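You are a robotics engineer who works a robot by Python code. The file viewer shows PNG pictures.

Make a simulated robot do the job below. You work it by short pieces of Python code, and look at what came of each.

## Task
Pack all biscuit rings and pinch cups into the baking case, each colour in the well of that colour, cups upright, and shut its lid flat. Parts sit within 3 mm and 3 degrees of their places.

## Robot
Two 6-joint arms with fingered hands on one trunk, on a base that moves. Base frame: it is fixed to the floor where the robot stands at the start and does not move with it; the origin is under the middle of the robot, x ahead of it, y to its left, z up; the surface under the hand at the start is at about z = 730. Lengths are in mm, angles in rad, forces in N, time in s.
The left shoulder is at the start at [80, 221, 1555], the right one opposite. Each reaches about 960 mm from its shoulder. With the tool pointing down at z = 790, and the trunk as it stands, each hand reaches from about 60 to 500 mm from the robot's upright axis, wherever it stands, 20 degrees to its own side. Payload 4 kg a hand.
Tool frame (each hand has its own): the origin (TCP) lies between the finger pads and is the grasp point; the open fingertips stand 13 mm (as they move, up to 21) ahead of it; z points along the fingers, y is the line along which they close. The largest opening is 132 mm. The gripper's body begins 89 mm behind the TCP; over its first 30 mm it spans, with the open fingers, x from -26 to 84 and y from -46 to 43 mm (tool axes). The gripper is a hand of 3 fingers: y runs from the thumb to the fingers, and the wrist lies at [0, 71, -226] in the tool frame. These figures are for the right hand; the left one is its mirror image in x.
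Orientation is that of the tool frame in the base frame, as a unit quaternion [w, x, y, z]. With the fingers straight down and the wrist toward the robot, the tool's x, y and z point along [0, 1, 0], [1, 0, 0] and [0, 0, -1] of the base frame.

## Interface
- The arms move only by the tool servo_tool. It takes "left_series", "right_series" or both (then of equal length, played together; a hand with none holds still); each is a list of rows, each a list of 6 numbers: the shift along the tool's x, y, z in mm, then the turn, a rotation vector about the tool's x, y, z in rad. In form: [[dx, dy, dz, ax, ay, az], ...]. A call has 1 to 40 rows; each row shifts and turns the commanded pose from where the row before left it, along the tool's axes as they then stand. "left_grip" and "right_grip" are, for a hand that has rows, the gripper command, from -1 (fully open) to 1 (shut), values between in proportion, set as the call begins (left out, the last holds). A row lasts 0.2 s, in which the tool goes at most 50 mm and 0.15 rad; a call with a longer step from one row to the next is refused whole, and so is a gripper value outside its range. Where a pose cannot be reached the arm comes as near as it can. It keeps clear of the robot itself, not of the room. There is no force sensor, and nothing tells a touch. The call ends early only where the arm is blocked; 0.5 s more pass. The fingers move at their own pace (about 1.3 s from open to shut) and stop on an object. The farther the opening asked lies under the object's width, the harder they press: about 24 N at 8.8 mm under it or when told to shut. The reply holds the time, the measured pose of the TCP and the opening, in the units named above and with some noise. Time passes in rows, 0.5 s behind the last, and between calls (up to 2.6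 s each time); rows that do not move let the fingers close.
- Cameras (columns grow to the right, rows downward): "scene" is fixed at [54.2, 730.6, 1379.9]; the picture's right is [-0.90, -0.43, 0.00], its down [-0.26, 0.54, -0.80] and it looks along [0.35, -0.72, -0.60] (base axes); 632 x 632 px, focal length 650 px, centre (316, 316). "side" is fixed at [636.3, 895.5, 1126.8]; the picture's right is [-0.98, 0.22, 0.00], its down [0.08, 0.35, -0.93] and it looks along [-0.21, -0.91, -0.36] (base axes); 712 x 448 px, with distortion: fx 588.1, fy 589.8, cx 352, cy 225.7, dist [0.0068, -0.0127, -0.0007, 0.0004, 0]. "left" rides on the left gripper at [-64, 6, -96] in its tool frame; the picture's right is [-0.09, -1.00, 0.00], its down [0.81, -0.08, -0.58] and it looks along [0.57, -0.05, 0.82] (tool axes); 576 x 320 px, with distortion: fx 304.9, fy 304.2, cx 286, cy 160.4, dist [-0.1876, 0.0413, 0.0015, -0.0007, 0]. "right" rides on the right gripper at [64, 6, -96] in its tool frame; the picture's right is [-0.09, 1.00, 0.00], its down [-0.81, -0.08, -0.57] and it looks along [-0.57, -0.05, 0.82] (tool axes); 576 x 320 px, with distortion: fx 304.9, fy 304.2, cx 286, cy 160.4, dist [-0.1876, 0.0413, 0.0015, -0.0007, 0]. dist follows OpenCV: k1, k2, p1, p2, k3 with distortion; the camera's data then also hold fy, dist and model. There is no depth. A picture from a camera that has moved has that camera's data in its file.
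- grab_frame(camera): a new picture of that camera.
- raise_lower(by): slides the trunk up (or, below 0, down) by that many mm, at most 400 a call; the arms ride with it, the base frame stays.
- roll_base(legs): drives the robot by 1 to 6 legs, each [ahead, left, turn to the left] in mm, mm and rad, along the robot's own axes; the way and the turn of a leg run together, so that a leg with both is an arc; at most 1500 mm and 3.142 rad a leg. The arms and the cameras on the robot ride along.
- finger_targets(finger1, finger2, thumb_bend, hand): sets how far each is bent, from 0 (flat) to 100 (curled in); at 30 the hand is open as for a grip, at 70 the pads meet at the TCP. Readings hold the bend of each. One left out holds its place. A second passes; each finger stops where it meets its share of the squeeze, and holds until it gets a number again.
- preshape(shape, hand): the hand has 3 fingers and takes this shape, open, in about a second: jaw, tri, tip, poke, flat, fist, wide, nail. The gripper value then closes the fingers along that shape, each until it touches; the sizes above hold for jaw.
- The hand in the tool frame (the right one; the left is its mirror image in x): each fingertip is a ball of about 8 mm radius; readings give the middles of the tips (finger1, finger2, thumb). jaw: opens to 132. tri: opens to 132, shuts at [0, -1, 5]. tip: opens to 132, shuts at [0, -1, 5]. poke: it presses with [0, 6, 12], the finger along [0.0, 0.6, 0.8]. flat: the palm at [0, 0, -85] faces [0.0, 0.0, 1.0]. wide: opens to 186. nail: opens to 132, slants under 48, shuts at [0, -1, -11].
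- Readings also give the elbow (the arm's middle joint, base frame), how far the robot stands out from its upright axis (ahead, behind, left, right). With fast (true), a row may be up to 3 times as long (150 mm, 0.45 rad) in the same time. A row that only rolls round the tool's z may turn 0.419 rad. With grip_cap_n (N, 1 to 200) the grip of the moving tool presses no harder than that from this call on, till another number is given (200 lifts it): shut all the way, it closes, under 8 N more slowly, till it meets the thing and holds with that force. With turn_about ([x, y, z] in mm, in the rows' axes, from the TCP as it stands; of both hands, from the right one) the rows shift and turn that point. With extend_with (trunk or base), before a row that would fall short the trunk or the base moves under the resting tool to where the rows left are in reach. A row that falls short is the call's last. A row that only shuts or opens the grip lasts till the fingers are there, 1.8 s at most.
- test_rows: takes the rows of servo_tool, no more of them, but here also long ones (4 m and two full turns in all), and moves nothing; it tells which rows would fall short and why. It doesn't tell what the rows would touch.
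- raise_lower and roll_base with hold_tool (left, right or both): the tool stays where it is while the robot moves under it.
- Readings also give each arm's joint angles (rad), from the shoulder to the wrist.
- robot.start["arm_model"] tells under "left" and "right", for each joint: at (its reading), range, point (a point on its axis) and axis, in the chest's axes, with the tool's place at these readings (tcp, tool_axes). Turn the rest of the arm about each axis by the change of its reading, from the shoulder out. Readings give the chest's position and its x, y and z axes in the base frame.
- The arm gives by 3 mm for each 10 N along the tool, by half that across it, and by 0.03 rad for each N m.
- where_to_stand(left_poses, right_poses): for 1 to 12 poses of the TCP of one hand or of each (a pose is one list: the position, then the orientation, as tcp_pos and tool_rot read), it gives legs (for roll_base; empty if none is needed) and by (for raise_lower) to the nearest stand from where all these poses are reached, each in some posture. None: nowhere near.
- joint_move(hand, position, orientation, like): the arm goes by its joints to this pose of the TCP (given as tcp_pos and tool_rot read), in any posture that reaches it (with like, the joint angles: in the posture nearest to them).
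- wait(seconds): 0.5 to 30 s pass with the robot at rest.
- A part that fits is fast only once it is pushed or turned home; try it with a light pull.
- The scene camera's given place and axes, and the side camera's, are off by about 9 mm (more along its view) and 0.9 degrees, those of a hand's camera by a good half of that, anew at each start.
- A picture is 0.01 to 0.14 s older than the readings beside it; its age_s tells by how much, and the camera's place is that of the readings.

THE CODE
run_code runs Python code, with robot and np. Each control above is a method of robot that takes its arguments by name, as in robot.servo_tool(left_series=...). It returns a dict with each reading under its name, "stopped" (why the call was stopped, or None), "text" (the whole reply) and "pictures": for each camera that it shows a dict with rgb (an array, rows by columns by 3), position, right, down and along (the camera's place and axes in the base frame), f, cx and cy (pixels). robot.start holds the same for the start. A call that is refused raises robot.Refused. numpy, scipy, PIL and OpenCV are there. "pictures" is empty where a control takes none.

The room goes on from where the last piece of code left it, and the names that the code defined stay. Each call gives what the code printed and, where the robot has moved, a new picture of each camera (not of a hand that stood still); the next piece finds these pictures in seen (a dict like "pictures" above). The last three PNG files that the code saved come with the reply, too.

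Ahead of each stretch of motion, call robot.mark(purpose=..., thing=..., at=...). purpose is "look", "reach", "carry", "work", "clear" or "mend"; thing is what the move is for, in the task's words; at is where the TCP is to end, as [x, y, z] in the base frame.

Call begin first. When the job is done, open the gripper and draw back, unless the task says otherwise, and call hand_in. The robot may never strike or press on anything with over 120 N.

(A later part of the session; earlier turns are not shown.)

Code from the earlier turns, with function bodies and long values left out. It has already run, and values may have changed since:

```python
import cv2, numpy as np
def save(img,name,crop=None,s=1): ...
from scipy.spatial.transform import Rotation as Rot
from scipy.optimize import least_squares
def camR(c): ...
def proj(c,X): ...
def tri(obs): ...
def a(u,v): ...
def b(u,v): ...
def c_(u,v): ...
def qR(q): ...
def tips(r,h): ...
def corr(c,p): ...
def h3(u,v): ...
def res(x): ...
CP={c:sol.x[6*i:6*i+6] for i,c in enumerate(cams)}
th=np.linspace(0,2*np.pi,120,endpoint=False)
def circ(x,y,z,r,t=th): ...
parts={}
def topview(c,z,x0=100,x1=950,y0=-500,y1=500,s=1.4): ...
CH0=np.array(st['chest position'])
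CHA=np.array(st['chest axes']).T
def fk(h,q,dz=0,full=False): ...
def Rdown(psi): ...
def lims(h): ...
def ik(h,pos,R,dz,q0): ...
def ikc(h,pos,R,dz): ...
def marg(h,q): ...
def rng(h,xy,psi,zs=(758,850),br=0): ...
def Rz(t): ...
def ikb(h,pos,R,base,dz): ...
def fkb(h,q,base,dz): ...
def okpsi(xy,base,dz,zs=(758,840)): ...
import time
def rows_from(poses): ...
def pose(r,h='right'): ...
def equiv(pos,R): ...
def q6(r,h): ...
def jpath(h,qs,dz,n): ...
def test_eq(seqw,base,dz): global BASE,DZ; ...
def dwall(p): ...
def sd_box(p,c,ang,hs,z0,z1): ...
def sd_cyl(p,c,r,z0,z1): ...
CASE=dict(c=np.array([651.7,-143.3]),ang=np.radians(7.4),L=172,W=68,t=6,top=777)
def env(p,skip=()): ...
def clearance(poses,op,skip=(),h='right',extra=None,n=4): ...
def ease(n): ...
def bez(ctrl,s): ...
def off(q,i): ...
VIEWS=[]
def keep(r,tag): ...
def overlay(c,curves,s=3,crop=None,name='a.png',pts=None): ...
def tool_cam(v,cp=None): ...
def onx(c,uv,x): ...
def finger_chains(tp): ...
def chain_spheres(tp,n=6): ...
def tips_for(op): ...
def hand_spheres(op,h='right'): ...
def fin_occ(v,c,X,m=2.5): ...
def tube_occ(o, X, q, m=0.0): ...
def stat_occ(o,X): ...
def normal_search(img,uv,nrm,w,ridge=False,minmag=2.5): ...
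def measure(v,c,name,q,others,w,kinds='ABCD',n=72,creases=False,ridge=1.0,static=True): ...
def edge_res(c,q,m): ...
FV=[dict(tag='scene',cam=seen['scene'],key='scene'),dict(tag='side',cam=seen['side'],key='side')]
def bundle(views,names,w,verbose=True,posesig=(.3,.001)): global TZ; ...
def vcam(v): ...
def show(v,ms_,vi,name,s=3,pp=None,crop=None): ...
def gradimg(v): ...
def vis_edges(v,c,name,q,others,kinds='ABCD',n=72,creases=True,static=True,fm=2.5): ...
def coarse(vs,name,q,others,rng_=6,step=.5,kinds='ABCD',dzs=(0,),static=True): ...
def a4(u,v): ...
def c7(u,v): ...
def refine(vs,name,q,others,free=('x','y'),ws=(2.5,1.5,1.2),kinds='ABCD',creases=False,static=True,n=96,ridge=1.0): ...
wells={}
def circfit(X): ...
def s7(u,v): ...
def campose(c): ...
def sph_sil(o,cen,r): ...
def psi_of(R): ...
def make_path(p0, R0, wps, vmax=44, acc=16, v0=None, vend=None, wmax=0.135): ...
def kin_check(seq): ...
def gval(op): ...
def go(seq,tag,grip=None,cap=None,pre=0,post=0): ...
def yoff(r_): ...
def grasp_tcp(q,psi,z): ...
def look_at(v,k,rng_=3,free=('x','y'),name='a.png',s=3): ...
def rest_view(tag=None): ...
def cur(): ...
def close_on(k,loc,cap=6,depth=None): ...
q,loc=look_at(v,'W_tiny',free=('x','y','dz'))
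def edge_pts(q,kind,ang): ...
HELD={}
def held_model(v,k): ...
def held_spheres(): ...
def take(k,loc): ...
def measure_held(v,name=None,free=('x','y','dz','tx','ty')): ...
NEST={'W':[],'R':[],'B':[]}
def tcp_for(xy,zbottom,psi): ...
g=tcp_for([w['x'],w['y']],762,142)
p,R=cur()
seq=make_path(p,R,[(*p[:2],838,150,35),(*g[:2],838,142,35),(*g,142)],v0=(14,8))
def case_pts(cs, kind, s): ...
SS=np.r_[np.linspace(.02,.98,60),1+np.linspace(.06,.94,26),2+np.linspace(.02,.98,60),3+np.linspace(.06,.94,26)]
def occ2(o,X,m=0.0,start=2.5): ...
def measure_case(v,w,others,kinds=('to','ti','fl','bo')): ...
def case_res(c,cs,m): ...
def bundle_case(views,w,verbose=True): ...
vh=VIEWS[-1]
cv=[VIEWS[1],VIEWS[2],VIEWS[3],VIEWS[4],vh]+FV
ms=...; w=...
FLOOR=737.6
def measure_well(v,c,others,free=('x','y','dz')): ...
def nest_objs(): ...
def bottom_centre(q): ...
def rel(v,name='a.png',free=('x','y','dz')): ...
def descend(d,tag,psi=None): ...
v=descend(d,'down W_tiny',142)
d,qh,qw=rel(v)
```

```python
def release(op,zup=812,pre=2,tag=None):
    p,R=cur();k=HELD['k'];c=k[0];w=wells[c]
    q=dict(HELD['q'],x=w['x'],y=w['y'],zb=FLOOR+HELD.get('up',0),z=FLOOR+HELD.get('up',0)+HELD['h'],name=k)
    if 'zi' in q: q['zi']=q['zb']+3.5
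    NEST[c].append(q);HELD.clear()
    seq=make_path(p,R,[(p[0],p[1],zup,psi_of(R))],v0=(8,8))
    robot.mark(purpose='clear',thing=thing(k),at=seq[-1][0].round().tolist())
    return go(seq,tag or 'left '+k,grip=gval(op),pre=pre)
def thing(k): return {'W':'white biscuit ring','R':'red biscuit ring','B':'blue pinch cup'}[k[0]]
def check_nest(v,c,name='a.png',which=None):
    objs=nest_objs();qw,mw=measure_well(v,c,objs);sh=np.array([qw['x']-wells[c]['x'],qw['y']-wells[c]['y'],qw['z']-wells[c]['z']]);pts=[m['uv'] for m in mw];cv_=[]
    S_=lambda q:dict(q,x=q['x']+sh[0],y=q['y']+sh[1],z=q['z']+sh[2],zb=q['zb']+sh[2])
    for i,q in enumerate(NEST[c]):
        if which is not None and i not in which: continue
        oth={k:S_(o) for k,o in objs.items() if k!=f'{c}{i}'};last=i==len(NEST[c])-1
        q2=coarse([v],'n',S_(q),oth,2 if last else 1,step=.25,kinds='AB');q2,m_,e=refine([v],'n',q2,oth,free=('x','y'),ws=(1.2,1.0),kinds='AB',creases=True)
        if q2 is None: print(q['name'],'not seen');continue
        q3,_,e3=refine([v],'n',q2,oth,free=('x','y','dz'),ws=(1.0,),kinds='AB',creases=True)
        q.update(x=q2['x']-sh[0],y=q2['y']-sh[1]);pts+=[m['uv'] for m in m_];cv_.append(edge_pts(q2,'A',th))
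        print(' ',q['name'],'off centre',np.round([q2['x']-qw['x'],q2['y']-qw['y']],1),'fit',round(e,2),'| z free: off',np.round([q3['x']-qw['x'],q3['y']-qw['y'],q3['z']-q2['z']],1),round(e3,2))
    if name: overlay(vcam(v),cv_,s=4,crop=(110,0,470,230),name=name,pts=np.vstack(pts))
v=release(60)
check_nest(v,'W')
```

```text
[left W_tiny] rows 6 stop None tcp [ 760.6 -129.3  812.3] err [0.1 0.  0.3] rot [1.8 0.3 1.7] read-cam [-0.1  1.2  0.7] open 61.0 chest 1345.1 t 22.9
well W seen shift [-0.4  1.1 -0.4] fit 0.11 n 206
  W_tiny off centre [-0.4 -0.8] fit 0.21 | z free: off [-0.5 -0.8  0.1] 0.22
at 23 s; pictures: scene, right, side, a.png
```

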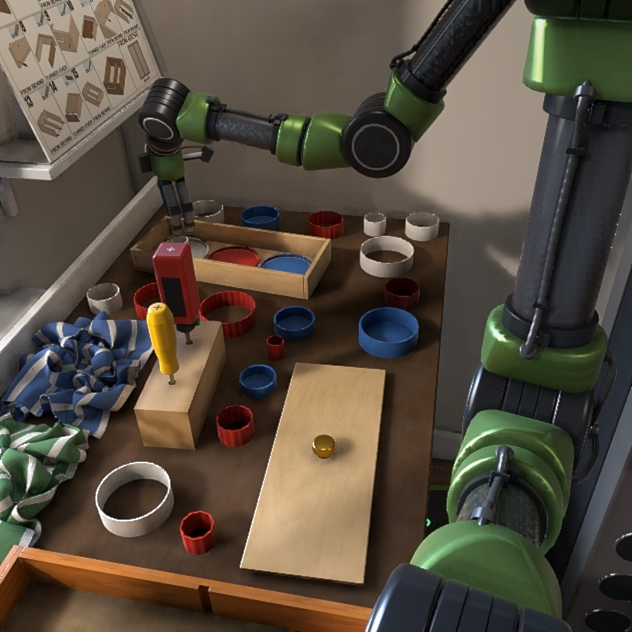

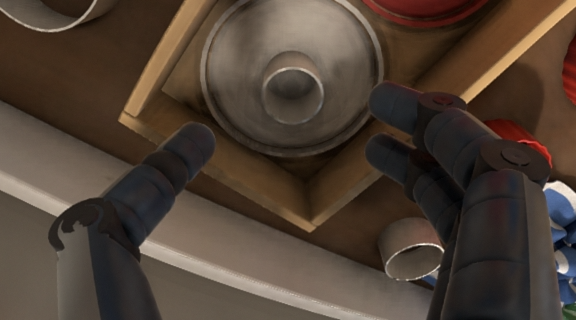

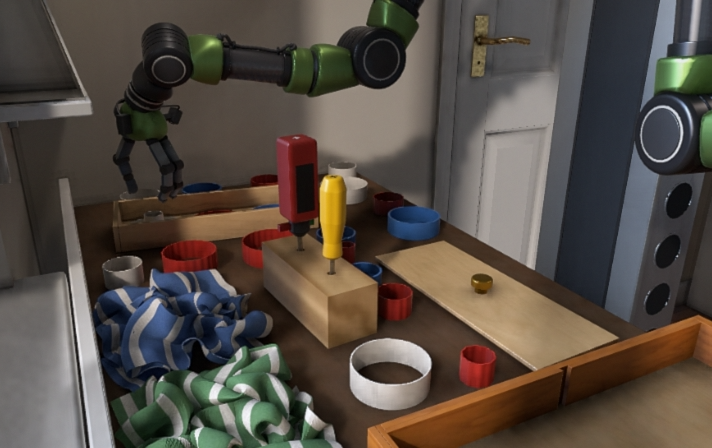

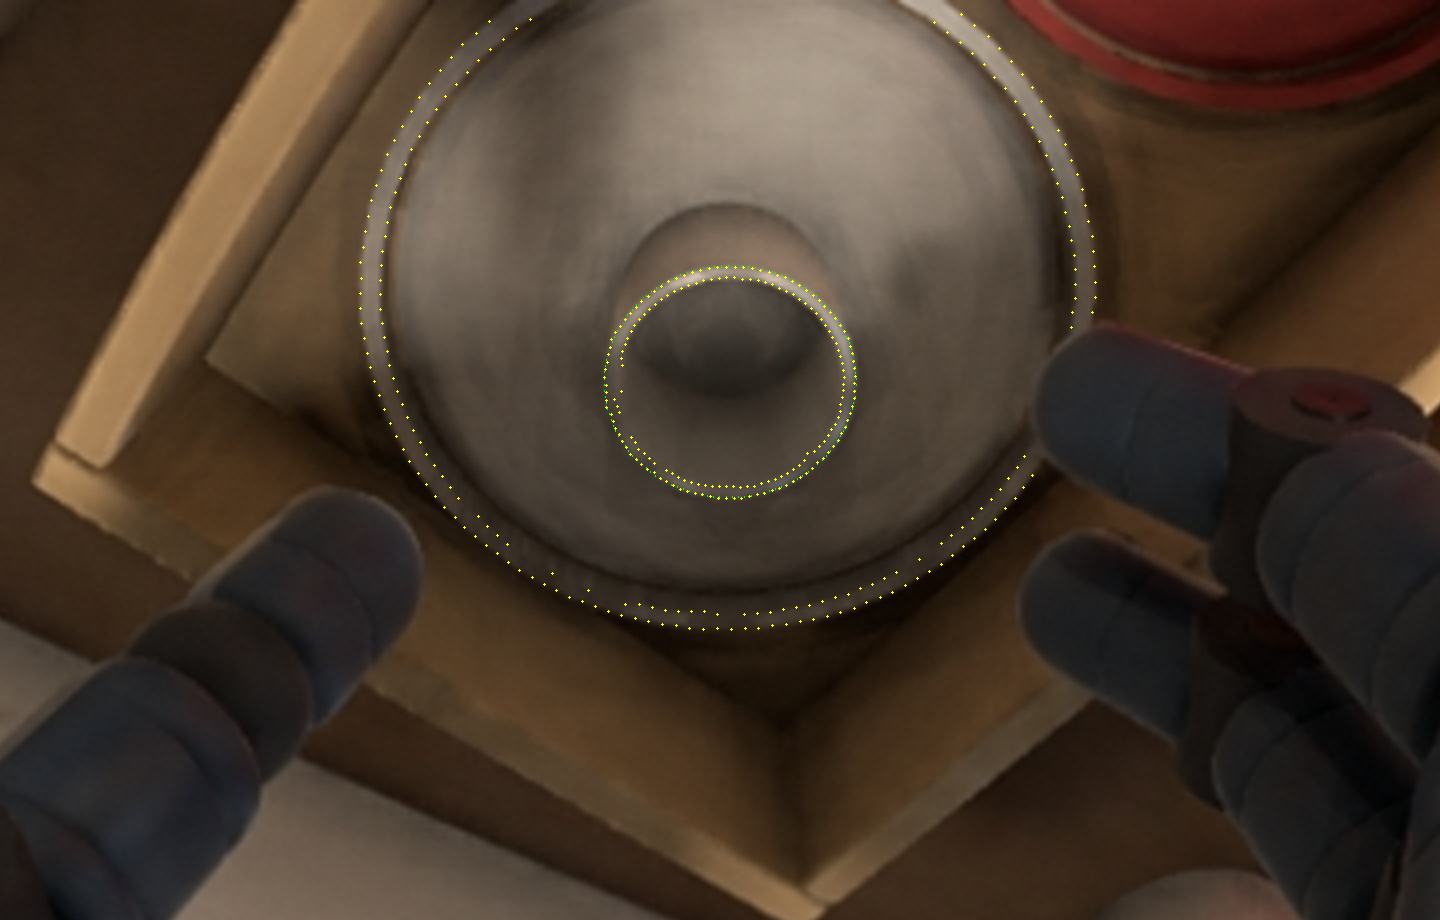

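```python
def options(k,psis,extra_op=16,gone=()):
    q=parts[k];op=2*q['r']+extra_op
    for psi in psis:
        g=grasp_tcp(q,psi,q['z']-4);seq=[(g+[0,0,dz],Rdown(psi)) for dz in(0,20,45,70)]
        print(k,psi,kin_check(seq),clearance(seq,op,skip=[k,*gone],n=5)[0:4])
options('W_farsmall',(70,85,100,115,130))
options('W_left',(145,160,175,190))
options('W_farright',(55,65,75,90))
options('W_farleft',(120,135,150,160))
```

```text
W_farsmall 70 joint margin 0.18, max joint step 0.06, min elbow bend 1.85 [('table', (10.8, 0)), ('R_far', (19.1, 0)), ('wall', (24.9, 0)), ('W_big2', (32.3, 0))]
W_farsmall 85 joint margin 0.34, max joint step 0.07, min elbow bend 1.90 [('table', (10.8, 0)), ('wall', (18.5, 0)), ('W_big2', (23.2, 0)), ('R_far', (29.8, 0))]
W_farsmall 100 joint margin 0.44, max joint step 0.07, min elbow bend 1.94 [('table', (10.8, 0)), ('wall', (15.7, 0)), ('W_big2', (18.2, 0)), ('R_far', (41.2, 0))]
W_farsmall 115 joint margin 0.41, max joint step 0.07, min elbow bend 1.97 [('table', (10.8, 0)), ('wall', (16.7, 0)), ('W_big2', (18.3, 0)), ('W_farright', (44.9, 0))]
W_farsmall 130 joint margin 0.23, max joint step 0.07, min elbow bend 1.99 [('table', (10.8, 0)), ('W_big2', (17.9, 0)), ('wall', (21.5, 0)), ('W_farright', (34.3, 0))]
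W_left 145 UNREACHABLE [('shelf', (-13.1, 3)), ('rail', (3.3, 0)), ('cloth', (6.5, 0)), ('table', (10.8, 0))]
W_left 160 joint margin 0.45, max joint step 0.16, min elbow bend 0.49 [('shelf', (-13.1, 3)), ('rail', (-5.7, 0)), ('R_left', (8.3, 0)), ('table', (10.8, 0))]
W_left 175 joint margin 0.47, max joint step 0.12, min elbow bend 0.64 [('shelf', (-13.1, 3)), ('rail', (-9.8, 0)), ('R_left', (2.0, 0)), ('table', (10.8, 0))]
W_left 190 joint margin 0.13, max joint step 0.10, min elbow bend 0.71 [('shelf', (-13.0, 3)), ('rail', (-11.8, 0)), ('R_left', (1.7, 0)), ('table', (10.8, 0))]
W_farright 55 joint margin 0.16, max joint step 0.07, min elbow bend 1.97 [('table', (10.8, 0)), ('W_farsmall', (19.2, 0)), ('W_big2', (26.0, 0)), ('wall', (27.3, 0))]
W_farright 65 joint margin 0.27, max joint step 0.07, min elbow bend 2.00 [('table', (10.8, 0)), ('wall', (20.6, 0)), ('W_big2', (24.1, 0)), ('W_farsmall', (27.2, 0))]
W_farright 75 joint margin 0.36, max joint step 0.07, min elbow bend 2.02 [('table', (10.8, 0)), ('wall', (15.2, 0)), ('W_big2', (24.9, 0)), ('W_farsmall', (36.1, 0))]
W_farright 90 joint margin 0.32, max joint step 0.07, min elbow bend 2.05 [('wall', (9.9, 0)), ('table', (10.8, 0)), ('W_big2', (24.0, 0)), ('W_farsmall', (50.0, 0))]
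W_farleft 120 joint margin 0.69, max joint step 0.10, min elbow bend 0.73 [('case', (9.4, 0)), ('table', (10.8, 0)), ('wall', (30.3, 0)), ('shelf', (34.7, 3))]
W_farleft 135 joint margin 0.66, max joint step 0.09, min elbow bend 0.84 [('table', (10.8, 0)), ('case', (14.3, 0)), ('wall', (36.3, 0)), ('shelf', (38.0, 3))]
W_farleft 150 joint margin 0.35, max joint step 0.09, min elbow bend 0.92 [('table', (10.8, 0)), ('case', (23.0, 0)), ('B_far', (30.6, 0)), ('wall', (33.5, 0))]
W_farleft 160 joint margin 0.14, max joint step 0.08, min elbow bend 0.94 [('table', (10.8, 0)), ('B_far', (23.5, 0)), ('wall', (25.6, 0)), ('case', (30.4, 0))]
at 23 s; pictures: none, as the robot has not moved
```

```python
def rows_ok(seq):
    t=robot.test_rows(right_series=rows_from(seq).round(5).tolist())['text'].split('\n')[0]
    if 'every row is in reach' not in t: raise RuntimeError(t)
def reach(k,psi,op,via=(),zt=828,depth=4,run=True,minclear=4):
    q=parts[k];g=grasp_tcp(q,psi,q['z']-depth);p,R=cur();zt=max(zt,p[2])
    wps=([(p[0],p[1],zt,psi_of(R),12)] if zt-p[2]>25 else [])+list(via)+[(g[0],g[1],zt,psi,32),(*g,psi)]
    seq=make_path(p,R,wps,vend=(12,14));cl=clearance(seq,op,skip=[k]);print(len(seq),kin_check(seq),cl)
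    rows_ok(seq)
    if not run: return seq
    if cl[0][1][0]<minclear: raise RuntimeError('too close')
    robot.mark(purpose='reach',thing=thing(k),at=g.round().tolist())
    v=go(seq,'at '+k,grip=None if abs(VIEWS[-1]['r']['right_opening']-op)<3.5 else gval(op))
    return v
def spot(v,k,name='a.png'):
    q=coarse([v],k,parts[k],parts,4,dzs=(-1.5,0,1.5));q,m_,e=refine([v],k,q,parts,free=('x','y','dz'))
    p,R=campose(v['cam']);loc=R.T@(np.array([q['x'],q['y'],q['z']])-p)
    print(k,'seen shift',np.round([q[a_]-parts[k][a_] for a_ in'xyz'],1),'fit',round(e,2),'n',sum(len(m['ang']) for m in m_),'rim centre in tool',loc.round(1))
    if name: overlay(vcam(v),[edge_pts(q,'A',th)],s=3,crop=(90,0,490,260),name=name,pts=np.vstack([m['uv'] for m in m_]))
    return q,loc,e
v=reach('W_farsmall',120,60)
q,loc,e=spot(v,'W_farsmall')
```

```text
15 joint margin 0.43, max joint step 0.13, min elbow bend 1.25 [('table', (10.8, 14)), ('wall', (17.9, 12)), ('W_big2', (19.3, 14)), ('case', (25.6, 3))]
[at W_farsmall] rows 14 stop None tcp [ 455.3 -371.3  756.9] err [ 1.4 -1.1  0.9] rot [-6.6  3.2  3.7] read-cam [-0.   0.   0.3] open 61.1 chest 1345.8 t 26.4
W_farsmall seen shift [ 1.   0.  -0.5] fit 0.19 n 159 rim centre in tool [ 0.1  1.8 -3. ]
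at 26 s; pictures: scene, right, side, a.png
```

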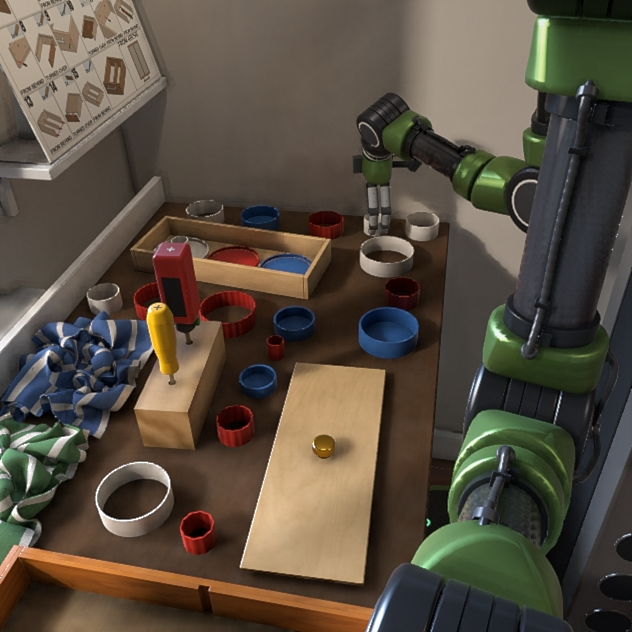

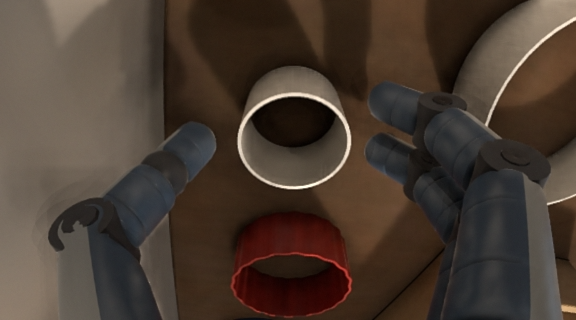

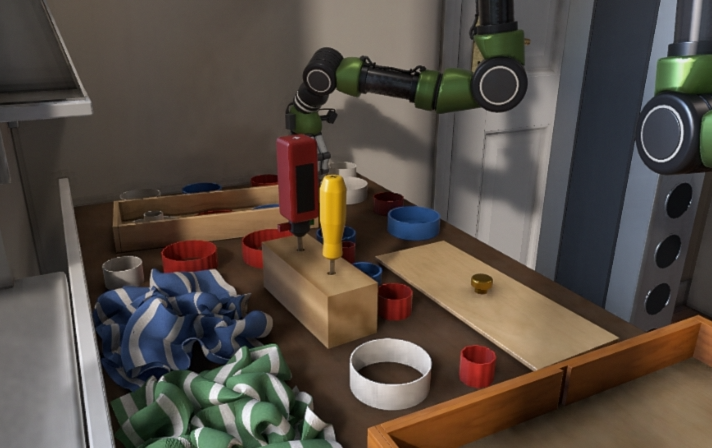

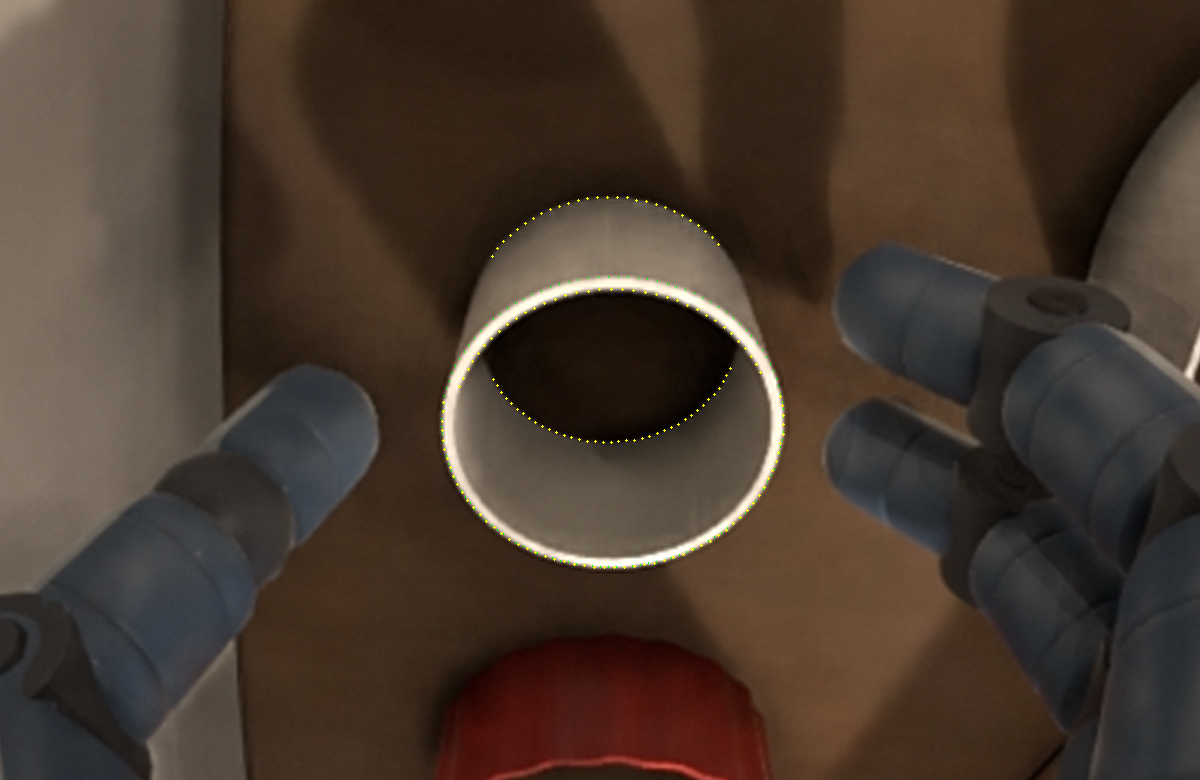

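```python
def close_on(k,loc,cap=6,depth=None):
    p,R=cur();d=np.array([loc[0]-.1,loc[1]-yoff(parts[k]['r'])-.4,0 if depth is None else loc[2]+depth])
    if np.linalg.norm(d)<1.0: d*=0
    v=go([(p,R),(p+R@d,R)],'grip '+k,grip=1,cap=cap,post=3)
    q=parts[k];loc2=np.array(loc)-d;take(k,loc2);qh,m_=measure_held(v)
    tp=np.array(v['r']['right_fingertips']);print(' tips',tp.tolist())
    if v['r']['right_opening']<2*q['r']-11 or v['r']['right_opening']>2*q['r']+1: raise RuntimeError('odd grip')
    return v
def carry(psi,via=(),zt=838,hover=774.5,run=True,minclear=3,first=None):
    k=HELD['k'];w=wells[k[0]];g=tcp_for([w['x'],w['y']],hover,psi);p,R=cur()
    wps=(first or [(*p[:2],zt,psi_of(R),35)])+list(via)+[(*g[:2],zt,psi,30),(*g,psi)]
    seq=make_path(p,R,wps,v0=(14,8));op=VIEWS[-1]['r']['right_opening']
    cl=clearance(seq[2:],op,extra=held_spheres());print(len(seq),kin_check(seq),cl);rows_ok(seq)
    if not run: return seq
    if cl[0][1][0]<minclear: raise RuntimeError('too close')
    robot.mark(purpose='carry',thing=thing(k),at=tcp_for([w['x'],w['y']],FLOOR,psi).round().tolist())
    return go(seq,'hover '+k)
v=close_on('W_farsmall',loc)
v=carry(142)
d,qh,qw=rel(v)
```

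```text
[grip W_farsmall] rows 4 stop None tcp [ 455.4 -371.3  757. ] err [0.1 0.  0.1] rot [ 0.1 -0.2 -0.1] read-cam [0.  0.  0.3] open 36.5 chest 1345.8 t 28.4
held W_farsmall rim [ 454.4 -370.   759.9] tilt deg [-0.3  0.4] in tool [ 0.2  1.6 -3.3] fit 0.07 n 129
 tips [[12.1, 27.0, 5.2], [-12.5, 27.3, 4.7], [0.4, -27.9, 3.8]]
15 joint margin 0.42, max joint step 0.15, min elbow bend 1.22 [('wall', (17.5, 0)), ('case', (31.3, 12)), ('table', (32.3, 0)), ('W_farright', (41.5, 0))]
[hover W_farsmall] rows 14 stop None tcp [ 765.1 -128.5  800.6] err [ 3.4  1.4 -0.7] rot [ 3.2 -2.9 -4.9] read-cam [-0.3  1.2 -0.2] open 36.2 chest 1345.2 t 31.8
held W_farsmall rim [ 763.9 -128.9  803.8] tilt deg [ 0.5 -0.4] in tool [ 0.3  1.7 -2.9] fit 0.12 n 124
well W seen shift [ 1.   0.4 -0.4] fit 0.1 n 107
to go [ -2.9  -0.  -36.5]
at 32 s; pictures: scene, right, side, a.png
```

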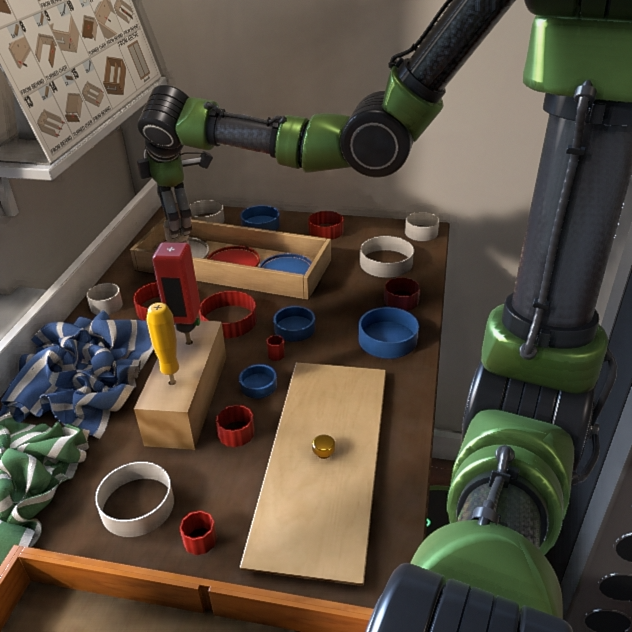

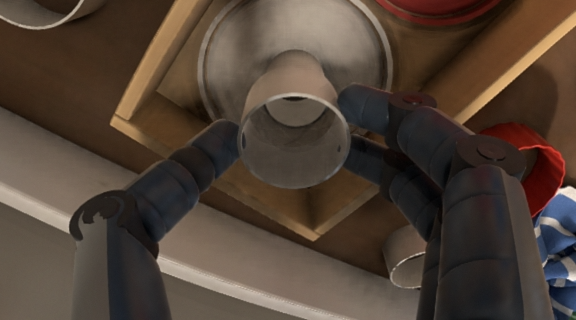

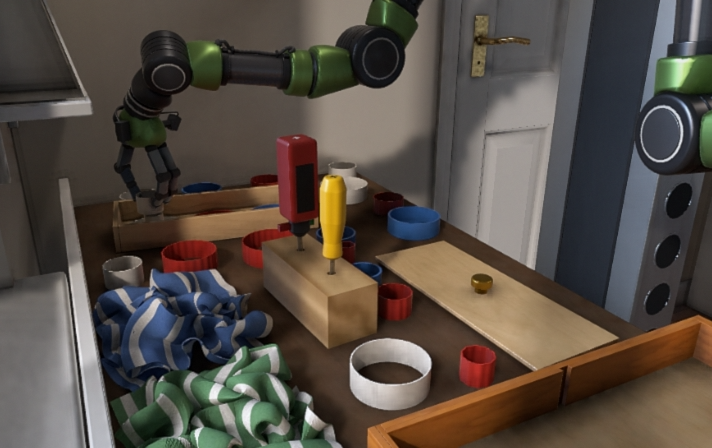

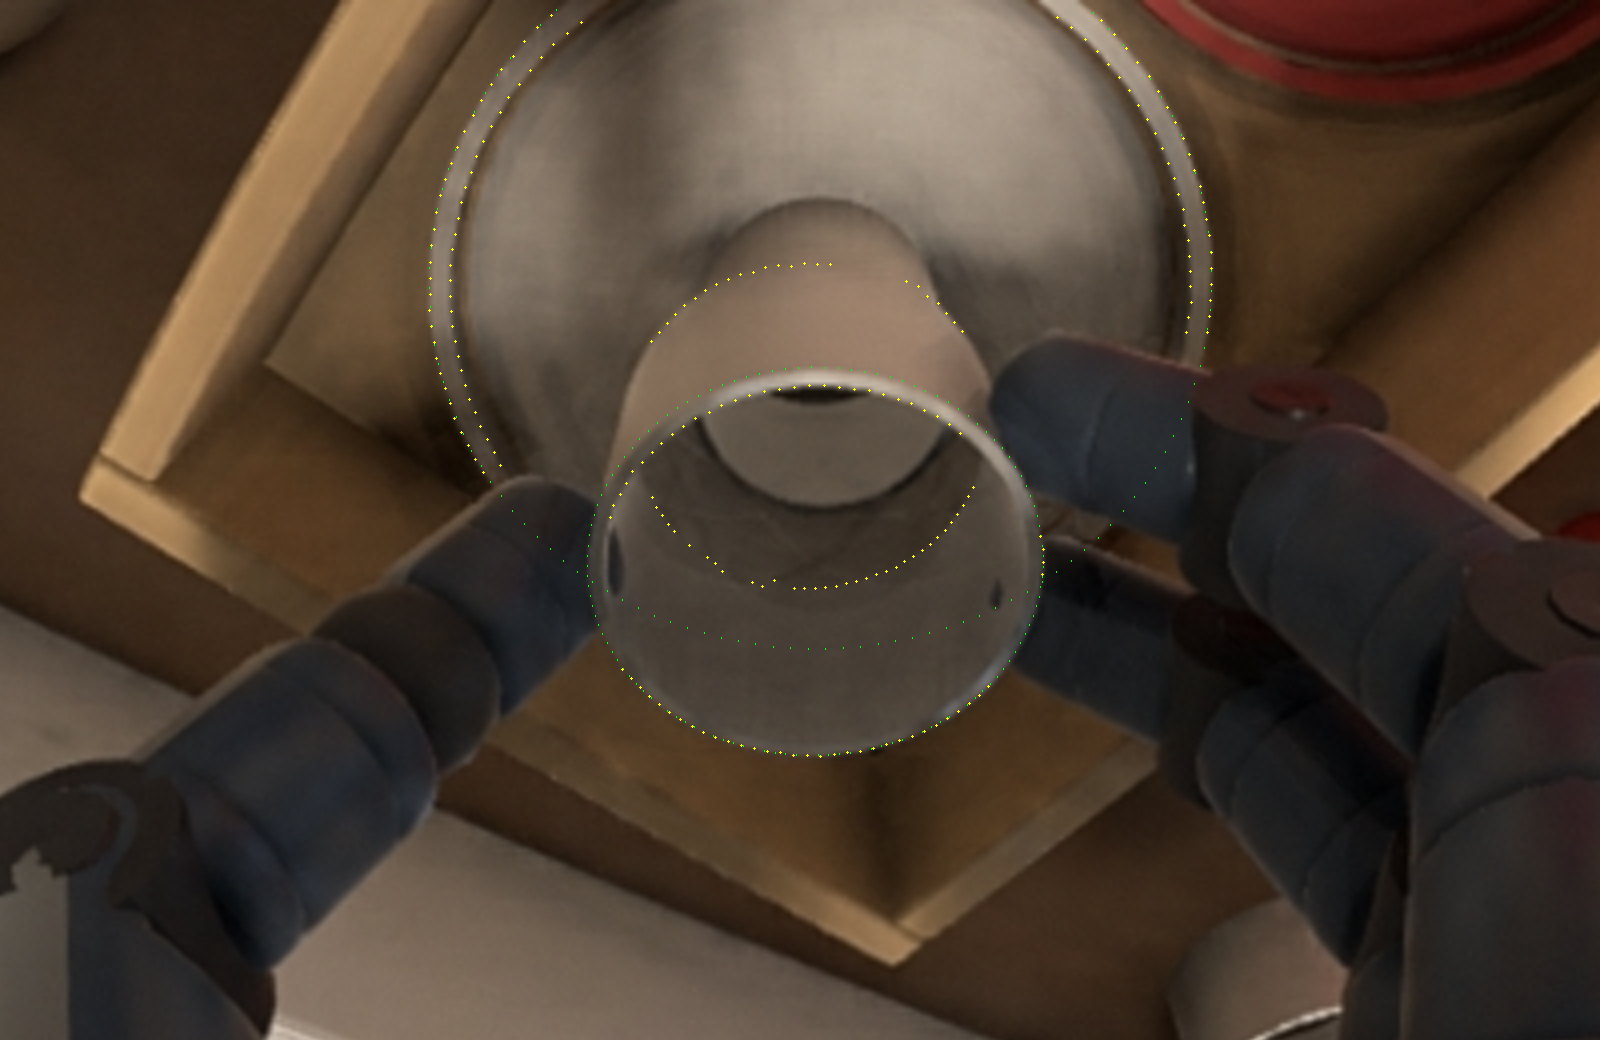

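```python
def descend(d,tag,psi=None,gap=0.5):
    p,R=cur();ps=psi_of(R) if psi is None else psi;d=np.array(d,float)+[0,0,gap]
    lat=np.hypot(d[0],d[1]);wps=[(p[0]+d[0],p[1]+d[1],p[2]-min(2.5,-d[2]/3),ps,1.5)] if lat>.3 else []
    seq=make_path(p,R,wps+[(*(p+d),ps)],vmax=12,acc=6,v0=(3,lat+2),vend=(5,4))
    return go(seq,tag)
v=descend(d,'down W_farsmall',142)
d,qh,qw=rel(v)
```

```text
[down W_farsmall] rows 6 stop None tcp [ 759.3 -131.   765.3] err [-2.9 -2.5  0.7] rot [1.4 0.5 3.7] read-cam [-0.  -0.6  0. ] open 36.2 chest 1345.2 t 33.6
held W_farsmall rim [ 758.  -129.6  768.1] tilt deg [0.6 0. ] in tool [ 0.2  1.6 -2.8] fit 0.14 n 110
well W seen shift [ 0.   2.6 -0.2] fit 0.14 n 182
to go [ 2.3  2.8 -0.5]
at 34 s; pictures: scene, right, side, a.png
```

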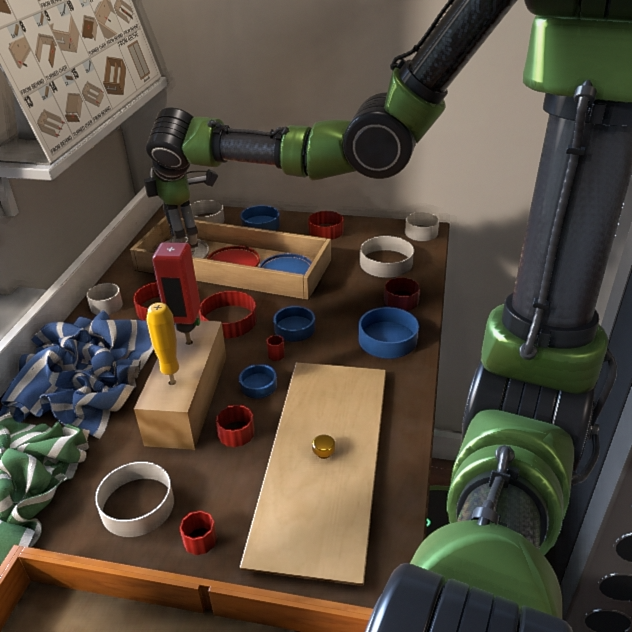

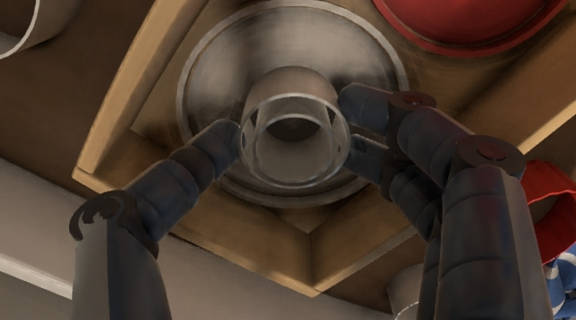

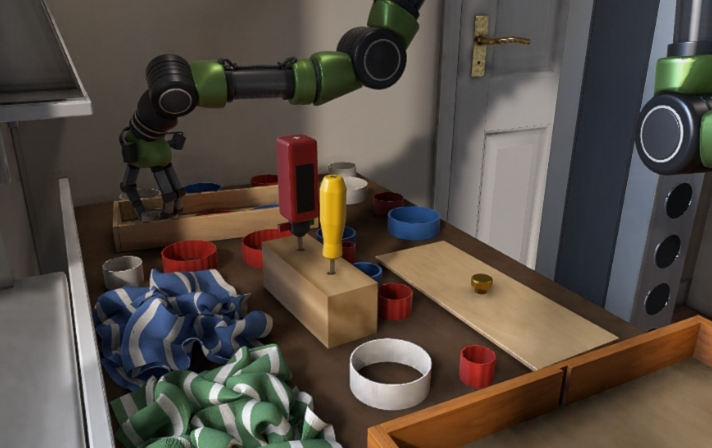

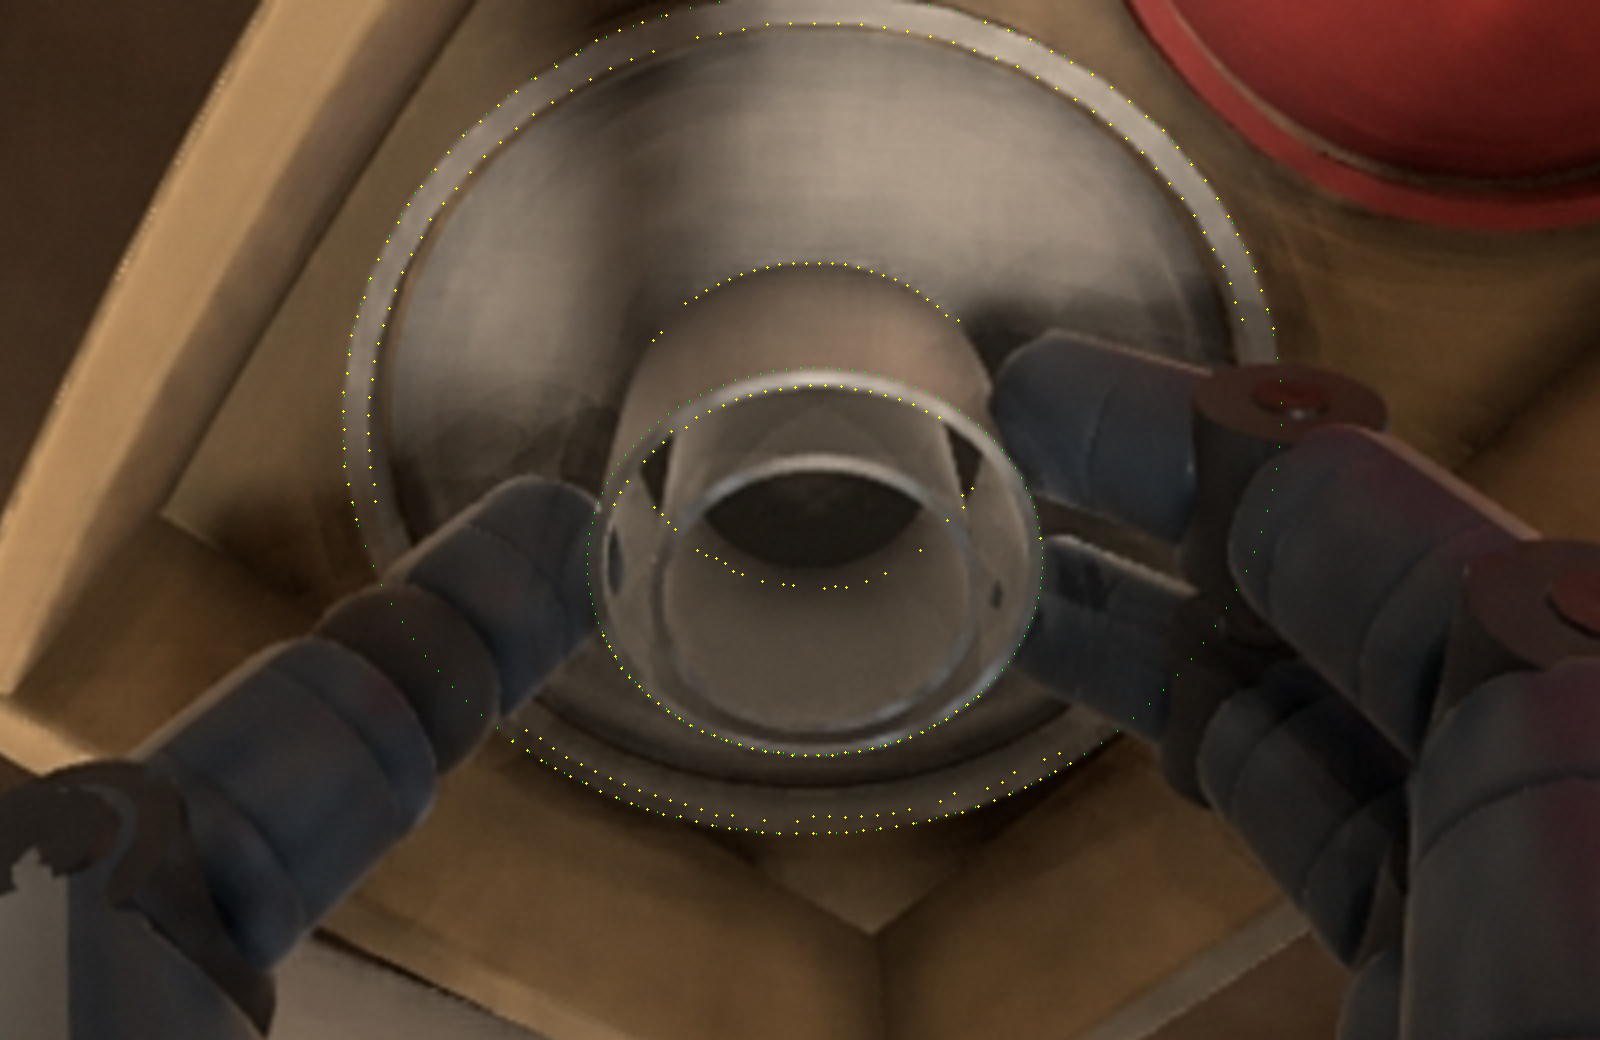

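```python
import re,json
def test_tips(rows):
    t=robot.test_rows(right_series=rows)['text'];l=[x for x in t.split('\n') if x.startswith('right fingertips')][0]
    return np.array(json.loads(l.split(': ')[1]))
t0=time.time();print(test_tips([[0]*6]),time.time()-t0)
r=VIEWS[-1]['r'];print(tips(r,'right').round(1));p,R=campose(VIEWS[-1]['cam']);print((p+np.array(r['right_fingertips'])@R.T).round(1))
print(campose(seen['right'])[0]-p)
for v in VIEWS[3:]:
    r=v['r'];q=q6(r,'right');pf,Rf=fk('right',q,0);pc=CHA.T@(pf-CH0);pw=np.array(r['chest position'])+np.array(r['chest axes']).T@pc
    print(v['tag'].ljust(18),q,'fk-read',(pw-pose(r)[0]).round(1),r['chest position'],r['robot x, y, heading'])
```

```text
[[ 731. -124.  762.]
 [ 745. -104.  762.]
 [ 780. -147.  763.]] 0.07163000106811523
[[ 731.4 -125.4  760.7]
 [ 745.3 -105.   760.6]
 [ 781.1 -149.   761.5]]
[[ 731.4 -124.2  760.8]
 [ 745.5 -103.8  760.7]
 [ 781.1 -147.9  761.4]]
[0. 0. 0.]
pre W_tiny         [-0.225 -0.456  2.344 -0.572 -1.471 -2.222] fk-read [-2.7  0.4  1.7] [39.1, 10.3, 1345.9] [39.3, 11.7, 0.243]
at W_tiny          [-0.227 -0.463  2.115 -0.599 -1.276 -2.087] fk-read [-3.4  0.2  1. ] [39.9, 12.2, 1344.5] [39.5, 11.8, 0.241]
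at W_tiny*         [-0.227 -0.463  2.115 -0.599 -1.276 -2.087] fk-read [-3.4  0.2  1. ] [39.9, 12.2, 1344.5] [39.5, 11.8, 0.241]
grip W_tiny        [-0.227 -0.471  2.119 -0.599 -1.272 -2.086] fk-read [-3.7  1.4  0.5] [39.8, 12.1, 1344.5] [39.4, 11.8, 0.241]
hover W_tiny       [ 0.061  0.45   1.201 -0.538 -1.192 -2.215] fk-read [-1.9  0.6  4.4] [41.7, 12.0, 1345.1] [39.5, 11.8, 0.243]
down W_tiny        [ 0.059  0.461  1.119 -0.559 -1.14  -2.166] fk-read [-2.9  0.2  3.6] [41.7, 12.0, 1345.1] [39.5, 11.8, 0.241]
left W_tiny        [ 0.061  0.454  1.269 -0.529 -1.262 -2.248] fk-read [-3.7 -2.1  1.8] [41.8, 12.0, 1345.1] [39.5, 11.8, 0.241]
at W_farsmall      [ 0.7   -0.274  1.981 -0.41  -1.127 -2.492] fk-read [-2.4 -0.4  2.3] [40.6, 10.7, 1345.8] [39.5, 11.8, 0.241]
grip W_farsmall    [ 0.7   -0.274  1.981 -0.41  -1.127 -2.492] fk-read [-2.5 -0.4  2.2] [40.5, 10.6, 1345.8] [39.5, 11.8, 0.241]
hover W_farsmall   [ 0.059  0.461  1.223 -0.536 -1.223 -2.224] fk-read [-4.  -1.4  2.8] [42.0, 11.4, 1345.2] [39.4, 11.8, 0.243]
down W_farsmall    [ 0.063  0.45   1.138 -0.552 -1.14  -2.183] fk-read [-3.7 -0.4  2.5] [42.1, 11.3, 1345.2] [39.5, 11.8, 0.241]
at 34 s; pictures: scene, side
```

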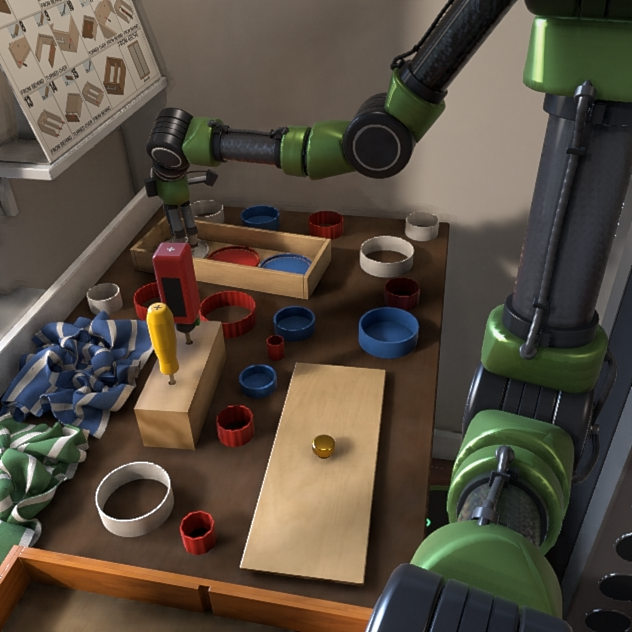

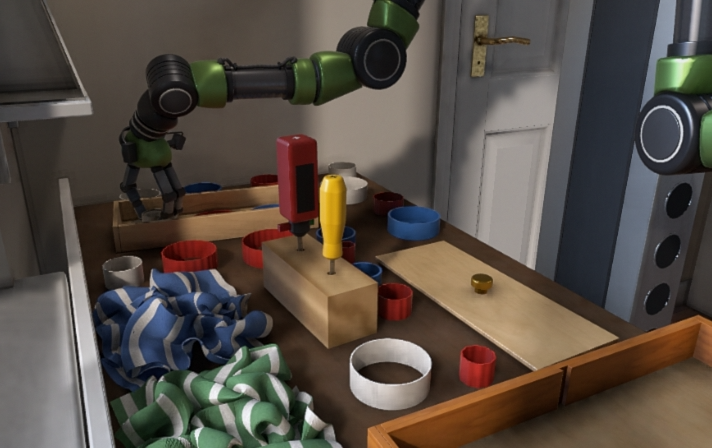

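```python
rs=np.random.RandomState(0)
def cmd_pose(n=14):
    tp=np.array(VIEWS[-1]['r']['right_fingertips']);L=[];Wd=[]
    for i in range(n):
        o=rs.uniform(-1,1,3)*(300 if i%2 else 3)
        T_=test_tips([[*o.round(3).tolist(),0,0,0]]);L+=list(tp+o.round(3));Wd+=list(T_)
    L=np.array(L);Wd=np.array(Wd);Rr,_=Rot.align_vectors(Wd-Wd.mean(0),L-L.mean(0));R=Rr.as_matrix();p=Wd.mean(0)-R@L.mean(0)
    return p,R,np.abs(Wd-(p+L@R.T)).max()
pc,Rc,e=cmd_pose(30);print(pc,e,psi_of(Rc),1e3*Rot.from_matrix(Rc@Rdown(142).T).as_rotvec())
# trace back: each call applied the rigid increment goal*inv(start)
def cur_of(v):
    p1,R1=campose(v['cam']);p2,R2=pose(v['r']);return (p1+p2)/2,Rot.from_rotvec(.35*Rot.from_matrix(R2@R1.T).as_rotvec()).as_matrix()@R1
p_,R_=pc,Rc
for i in range(len(VIEWS)-1,5,-1):
    v=VIEWS[i];pm,Rm=cur_of(v)
    print(v['tag'].ljust(18),'cmd',p_.round(1),'cam-cmd',(campose(v['cam'])[0]-p_).round(1),'read-cmd',(pose(v['r'])[0]-p_).round(1),'rot',(1e3*Rot.from_matrix(Rm@R_.T).as_rotvec()).round(1))
    p0,R0=cur_of(VIEWS[i-1]);g,Rg=v['goal'];dR=R0.T@Rg;dp_=R0.T@(g-p0);R_=R_@dR.T;p_=p_-R_@dp_
```

```text
[ 758.7508324  -130.05512869  766.5219756 ] 1.2766883826578237 142.2286400768656 [0.45190399 1.04734012 3.99067987]
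down W_farsmall    cmd [ 758.8 -130.1  766.5] cam-cmd [ 0.6 -0.4 -1.2] read-cmd [ 0.5 -1.5 -1.2] rot [ 0.9 -0.5 -0.3]
hover W_farsmall   cmd [ 761.6 -130.   802.6] cam-cmd [ 3.7  0.3 -1.7] read-cmd [ 3.2  2.7 -2.2] rot [-0.5 -1.  -4. ]
grip W_farsmall    cmd [ 455.2 -370.9  756.8] cam-cmd [ 0.1 -0.4 -0.1] read-cmd [ 0.2 -0.4  0.5] rot [-3.7  1.8  0.9]
at W_farsmall      cmd [ 455.2 -370.9  756.8] cam-cmd [ 0.1 -0.4 -0.2] read-cmd [ 0.1 -0.4  0.4] rot [-3.8  2.1  1.1]
left W_tiny        cmd [ 761.3 -129.   812.1] cam-cmd [-0.6 -1.5 -0.4] read-cmd [-0.8  0.9  0.9] rot [ 2.8 -1.2 -2.7]
down W_tiny        cmd [ 761.2 -129.   763.6] cam-cmd [-0.7 -0.4 -0.2] read-cmd [-0.7 -0.2 -0.1] rot [ 1.  -1.4 -4.4]
hover W_tiny       cmd [ 760.3 -130.5  786.4] cam-cmd [-0.3 -0.5 -0.8] read-cmd [-1.5  0.4 -1.5] rot [-0.4 -0.8  2.2]
grip W_tiny        cmd [ 416.  -127.7  756.2] cam-cmd [0.6 1.1 1.7] read-cmd [1.3 0.2 0.8] rot [-2.4 -0.9  0.5]
at 34 s; pictures: scene, side
```

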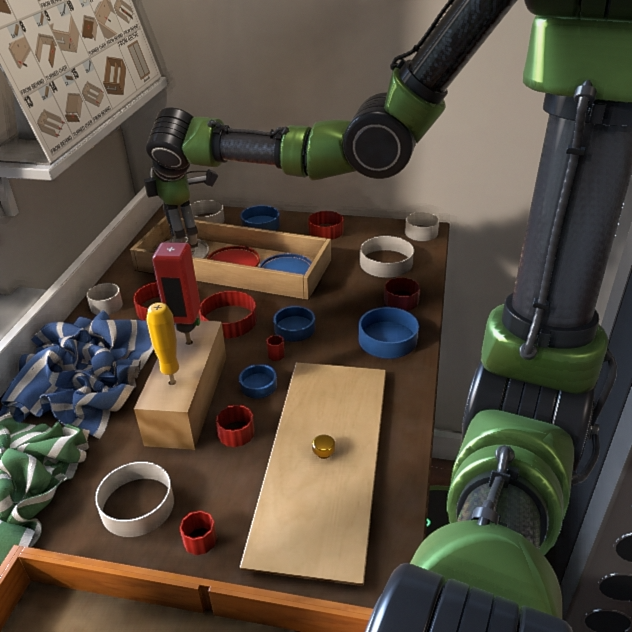

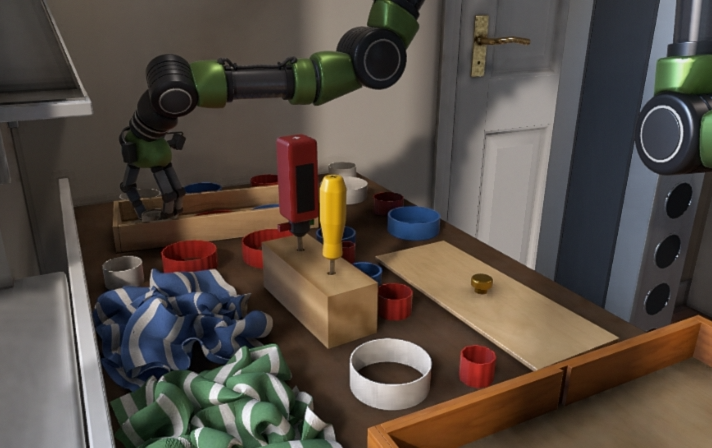

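```python
CMD=[pc,Rc]
def meas(): return cur_of(VIEWS[-1])
def cur(): return CMD[0].copy(),CMD[1].copy()
def go(seq,tag,grip=None,cap=None,pre=0,post=0,**kw):
    rows=rows_from(seq).round(5).tolist() if len(seq)>1 else []
    rows=[[0]*6]*pre+rows+[[0]*6]*post
    if grip is not None: kw['right_grip']=grip
    if cap is not None: kw['grip_cap_n']=cap
    r=robot.servo_tool(right_series=rows,**kw);v=keep(r,tag);v['key']='right';v['goal']=seq[-1]
    CMD[0],CMD[1]=seq[-1][0].copy(),seq[-1][1].copy()
    p,R=meas();e=Rot.from_matrix(R@CMD[1].T).as_rotvec()
    print(f"[{tag}] rows {len(rows)} cmd {CMD[0].round(1)} cam-cmd {(campose(v['cam'])[0]-CMD[0]).round(1)} read-cmd {(pose(r)[0]-CMD[0]).round(1)} rot {(e*1e3).round(1)} open {r['right_opening']} base {r['robot x, y, heading']} chest {r['chest position'][2]} t {r['clock']}")
    if r['stopped']: print(r['text']);raise RuntimeError('stopped')
    return v
def nudge(d,tag,n=2):
    p,R=cur();return go([(p+np.array(d)*s,R) for s in np.linspace(0,1,n+1)],tag)
LOG=[]
def settle_err(d,psi=None):
    # where the commanded TCP must be for the part to sit on the well's centre, minus the model's guess
    c=HELD['k'][0];w=wells[c];g=np.r_[w['x'],w['y'],FLOOR+HELD['h']]-CMD[1]@HELD['loc'];e=CMD[0]+d-g
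    LOG.append((VIEWS[-1]['tag'],e.round(1)));print('  needed offset of the command',e.round(1));return e
settle_err(d)
v=nudge([d[0]*.9,d[1]*.9,0],'centre W_farsmall')
d,qh,qw=rel(v);settle_err(d)
```

```text
needed offset of the command [-0.6  2.8  1.1]
[centre W_farsmall] rows 2 cmd [ 760.8 -127.5  766.5] cam-cmd [-0.4  0.5  0.7] read-cmd [0.  0.7 0.8] rot [-0.3 -1.1  0.7] open 36.2 base [39.5, 11.8, 0.241] chest 1345.2 t 34.3
held W_farsmall rim [ 758.9 -126.2  770.2] tilt deg [ 0.5 -0.1] in tool [ 0.3  1.6 -3. ] fit 0.15 n 112
well W seen shift [-0.8  2.5  0.7] fit 0.11 n 165
to go [ 0.4 -0.7 -1.8]
  needed offset of the command [-0.5  1.7 -0. ]
at 34 s; pictures: scene, right, side, a.png
```

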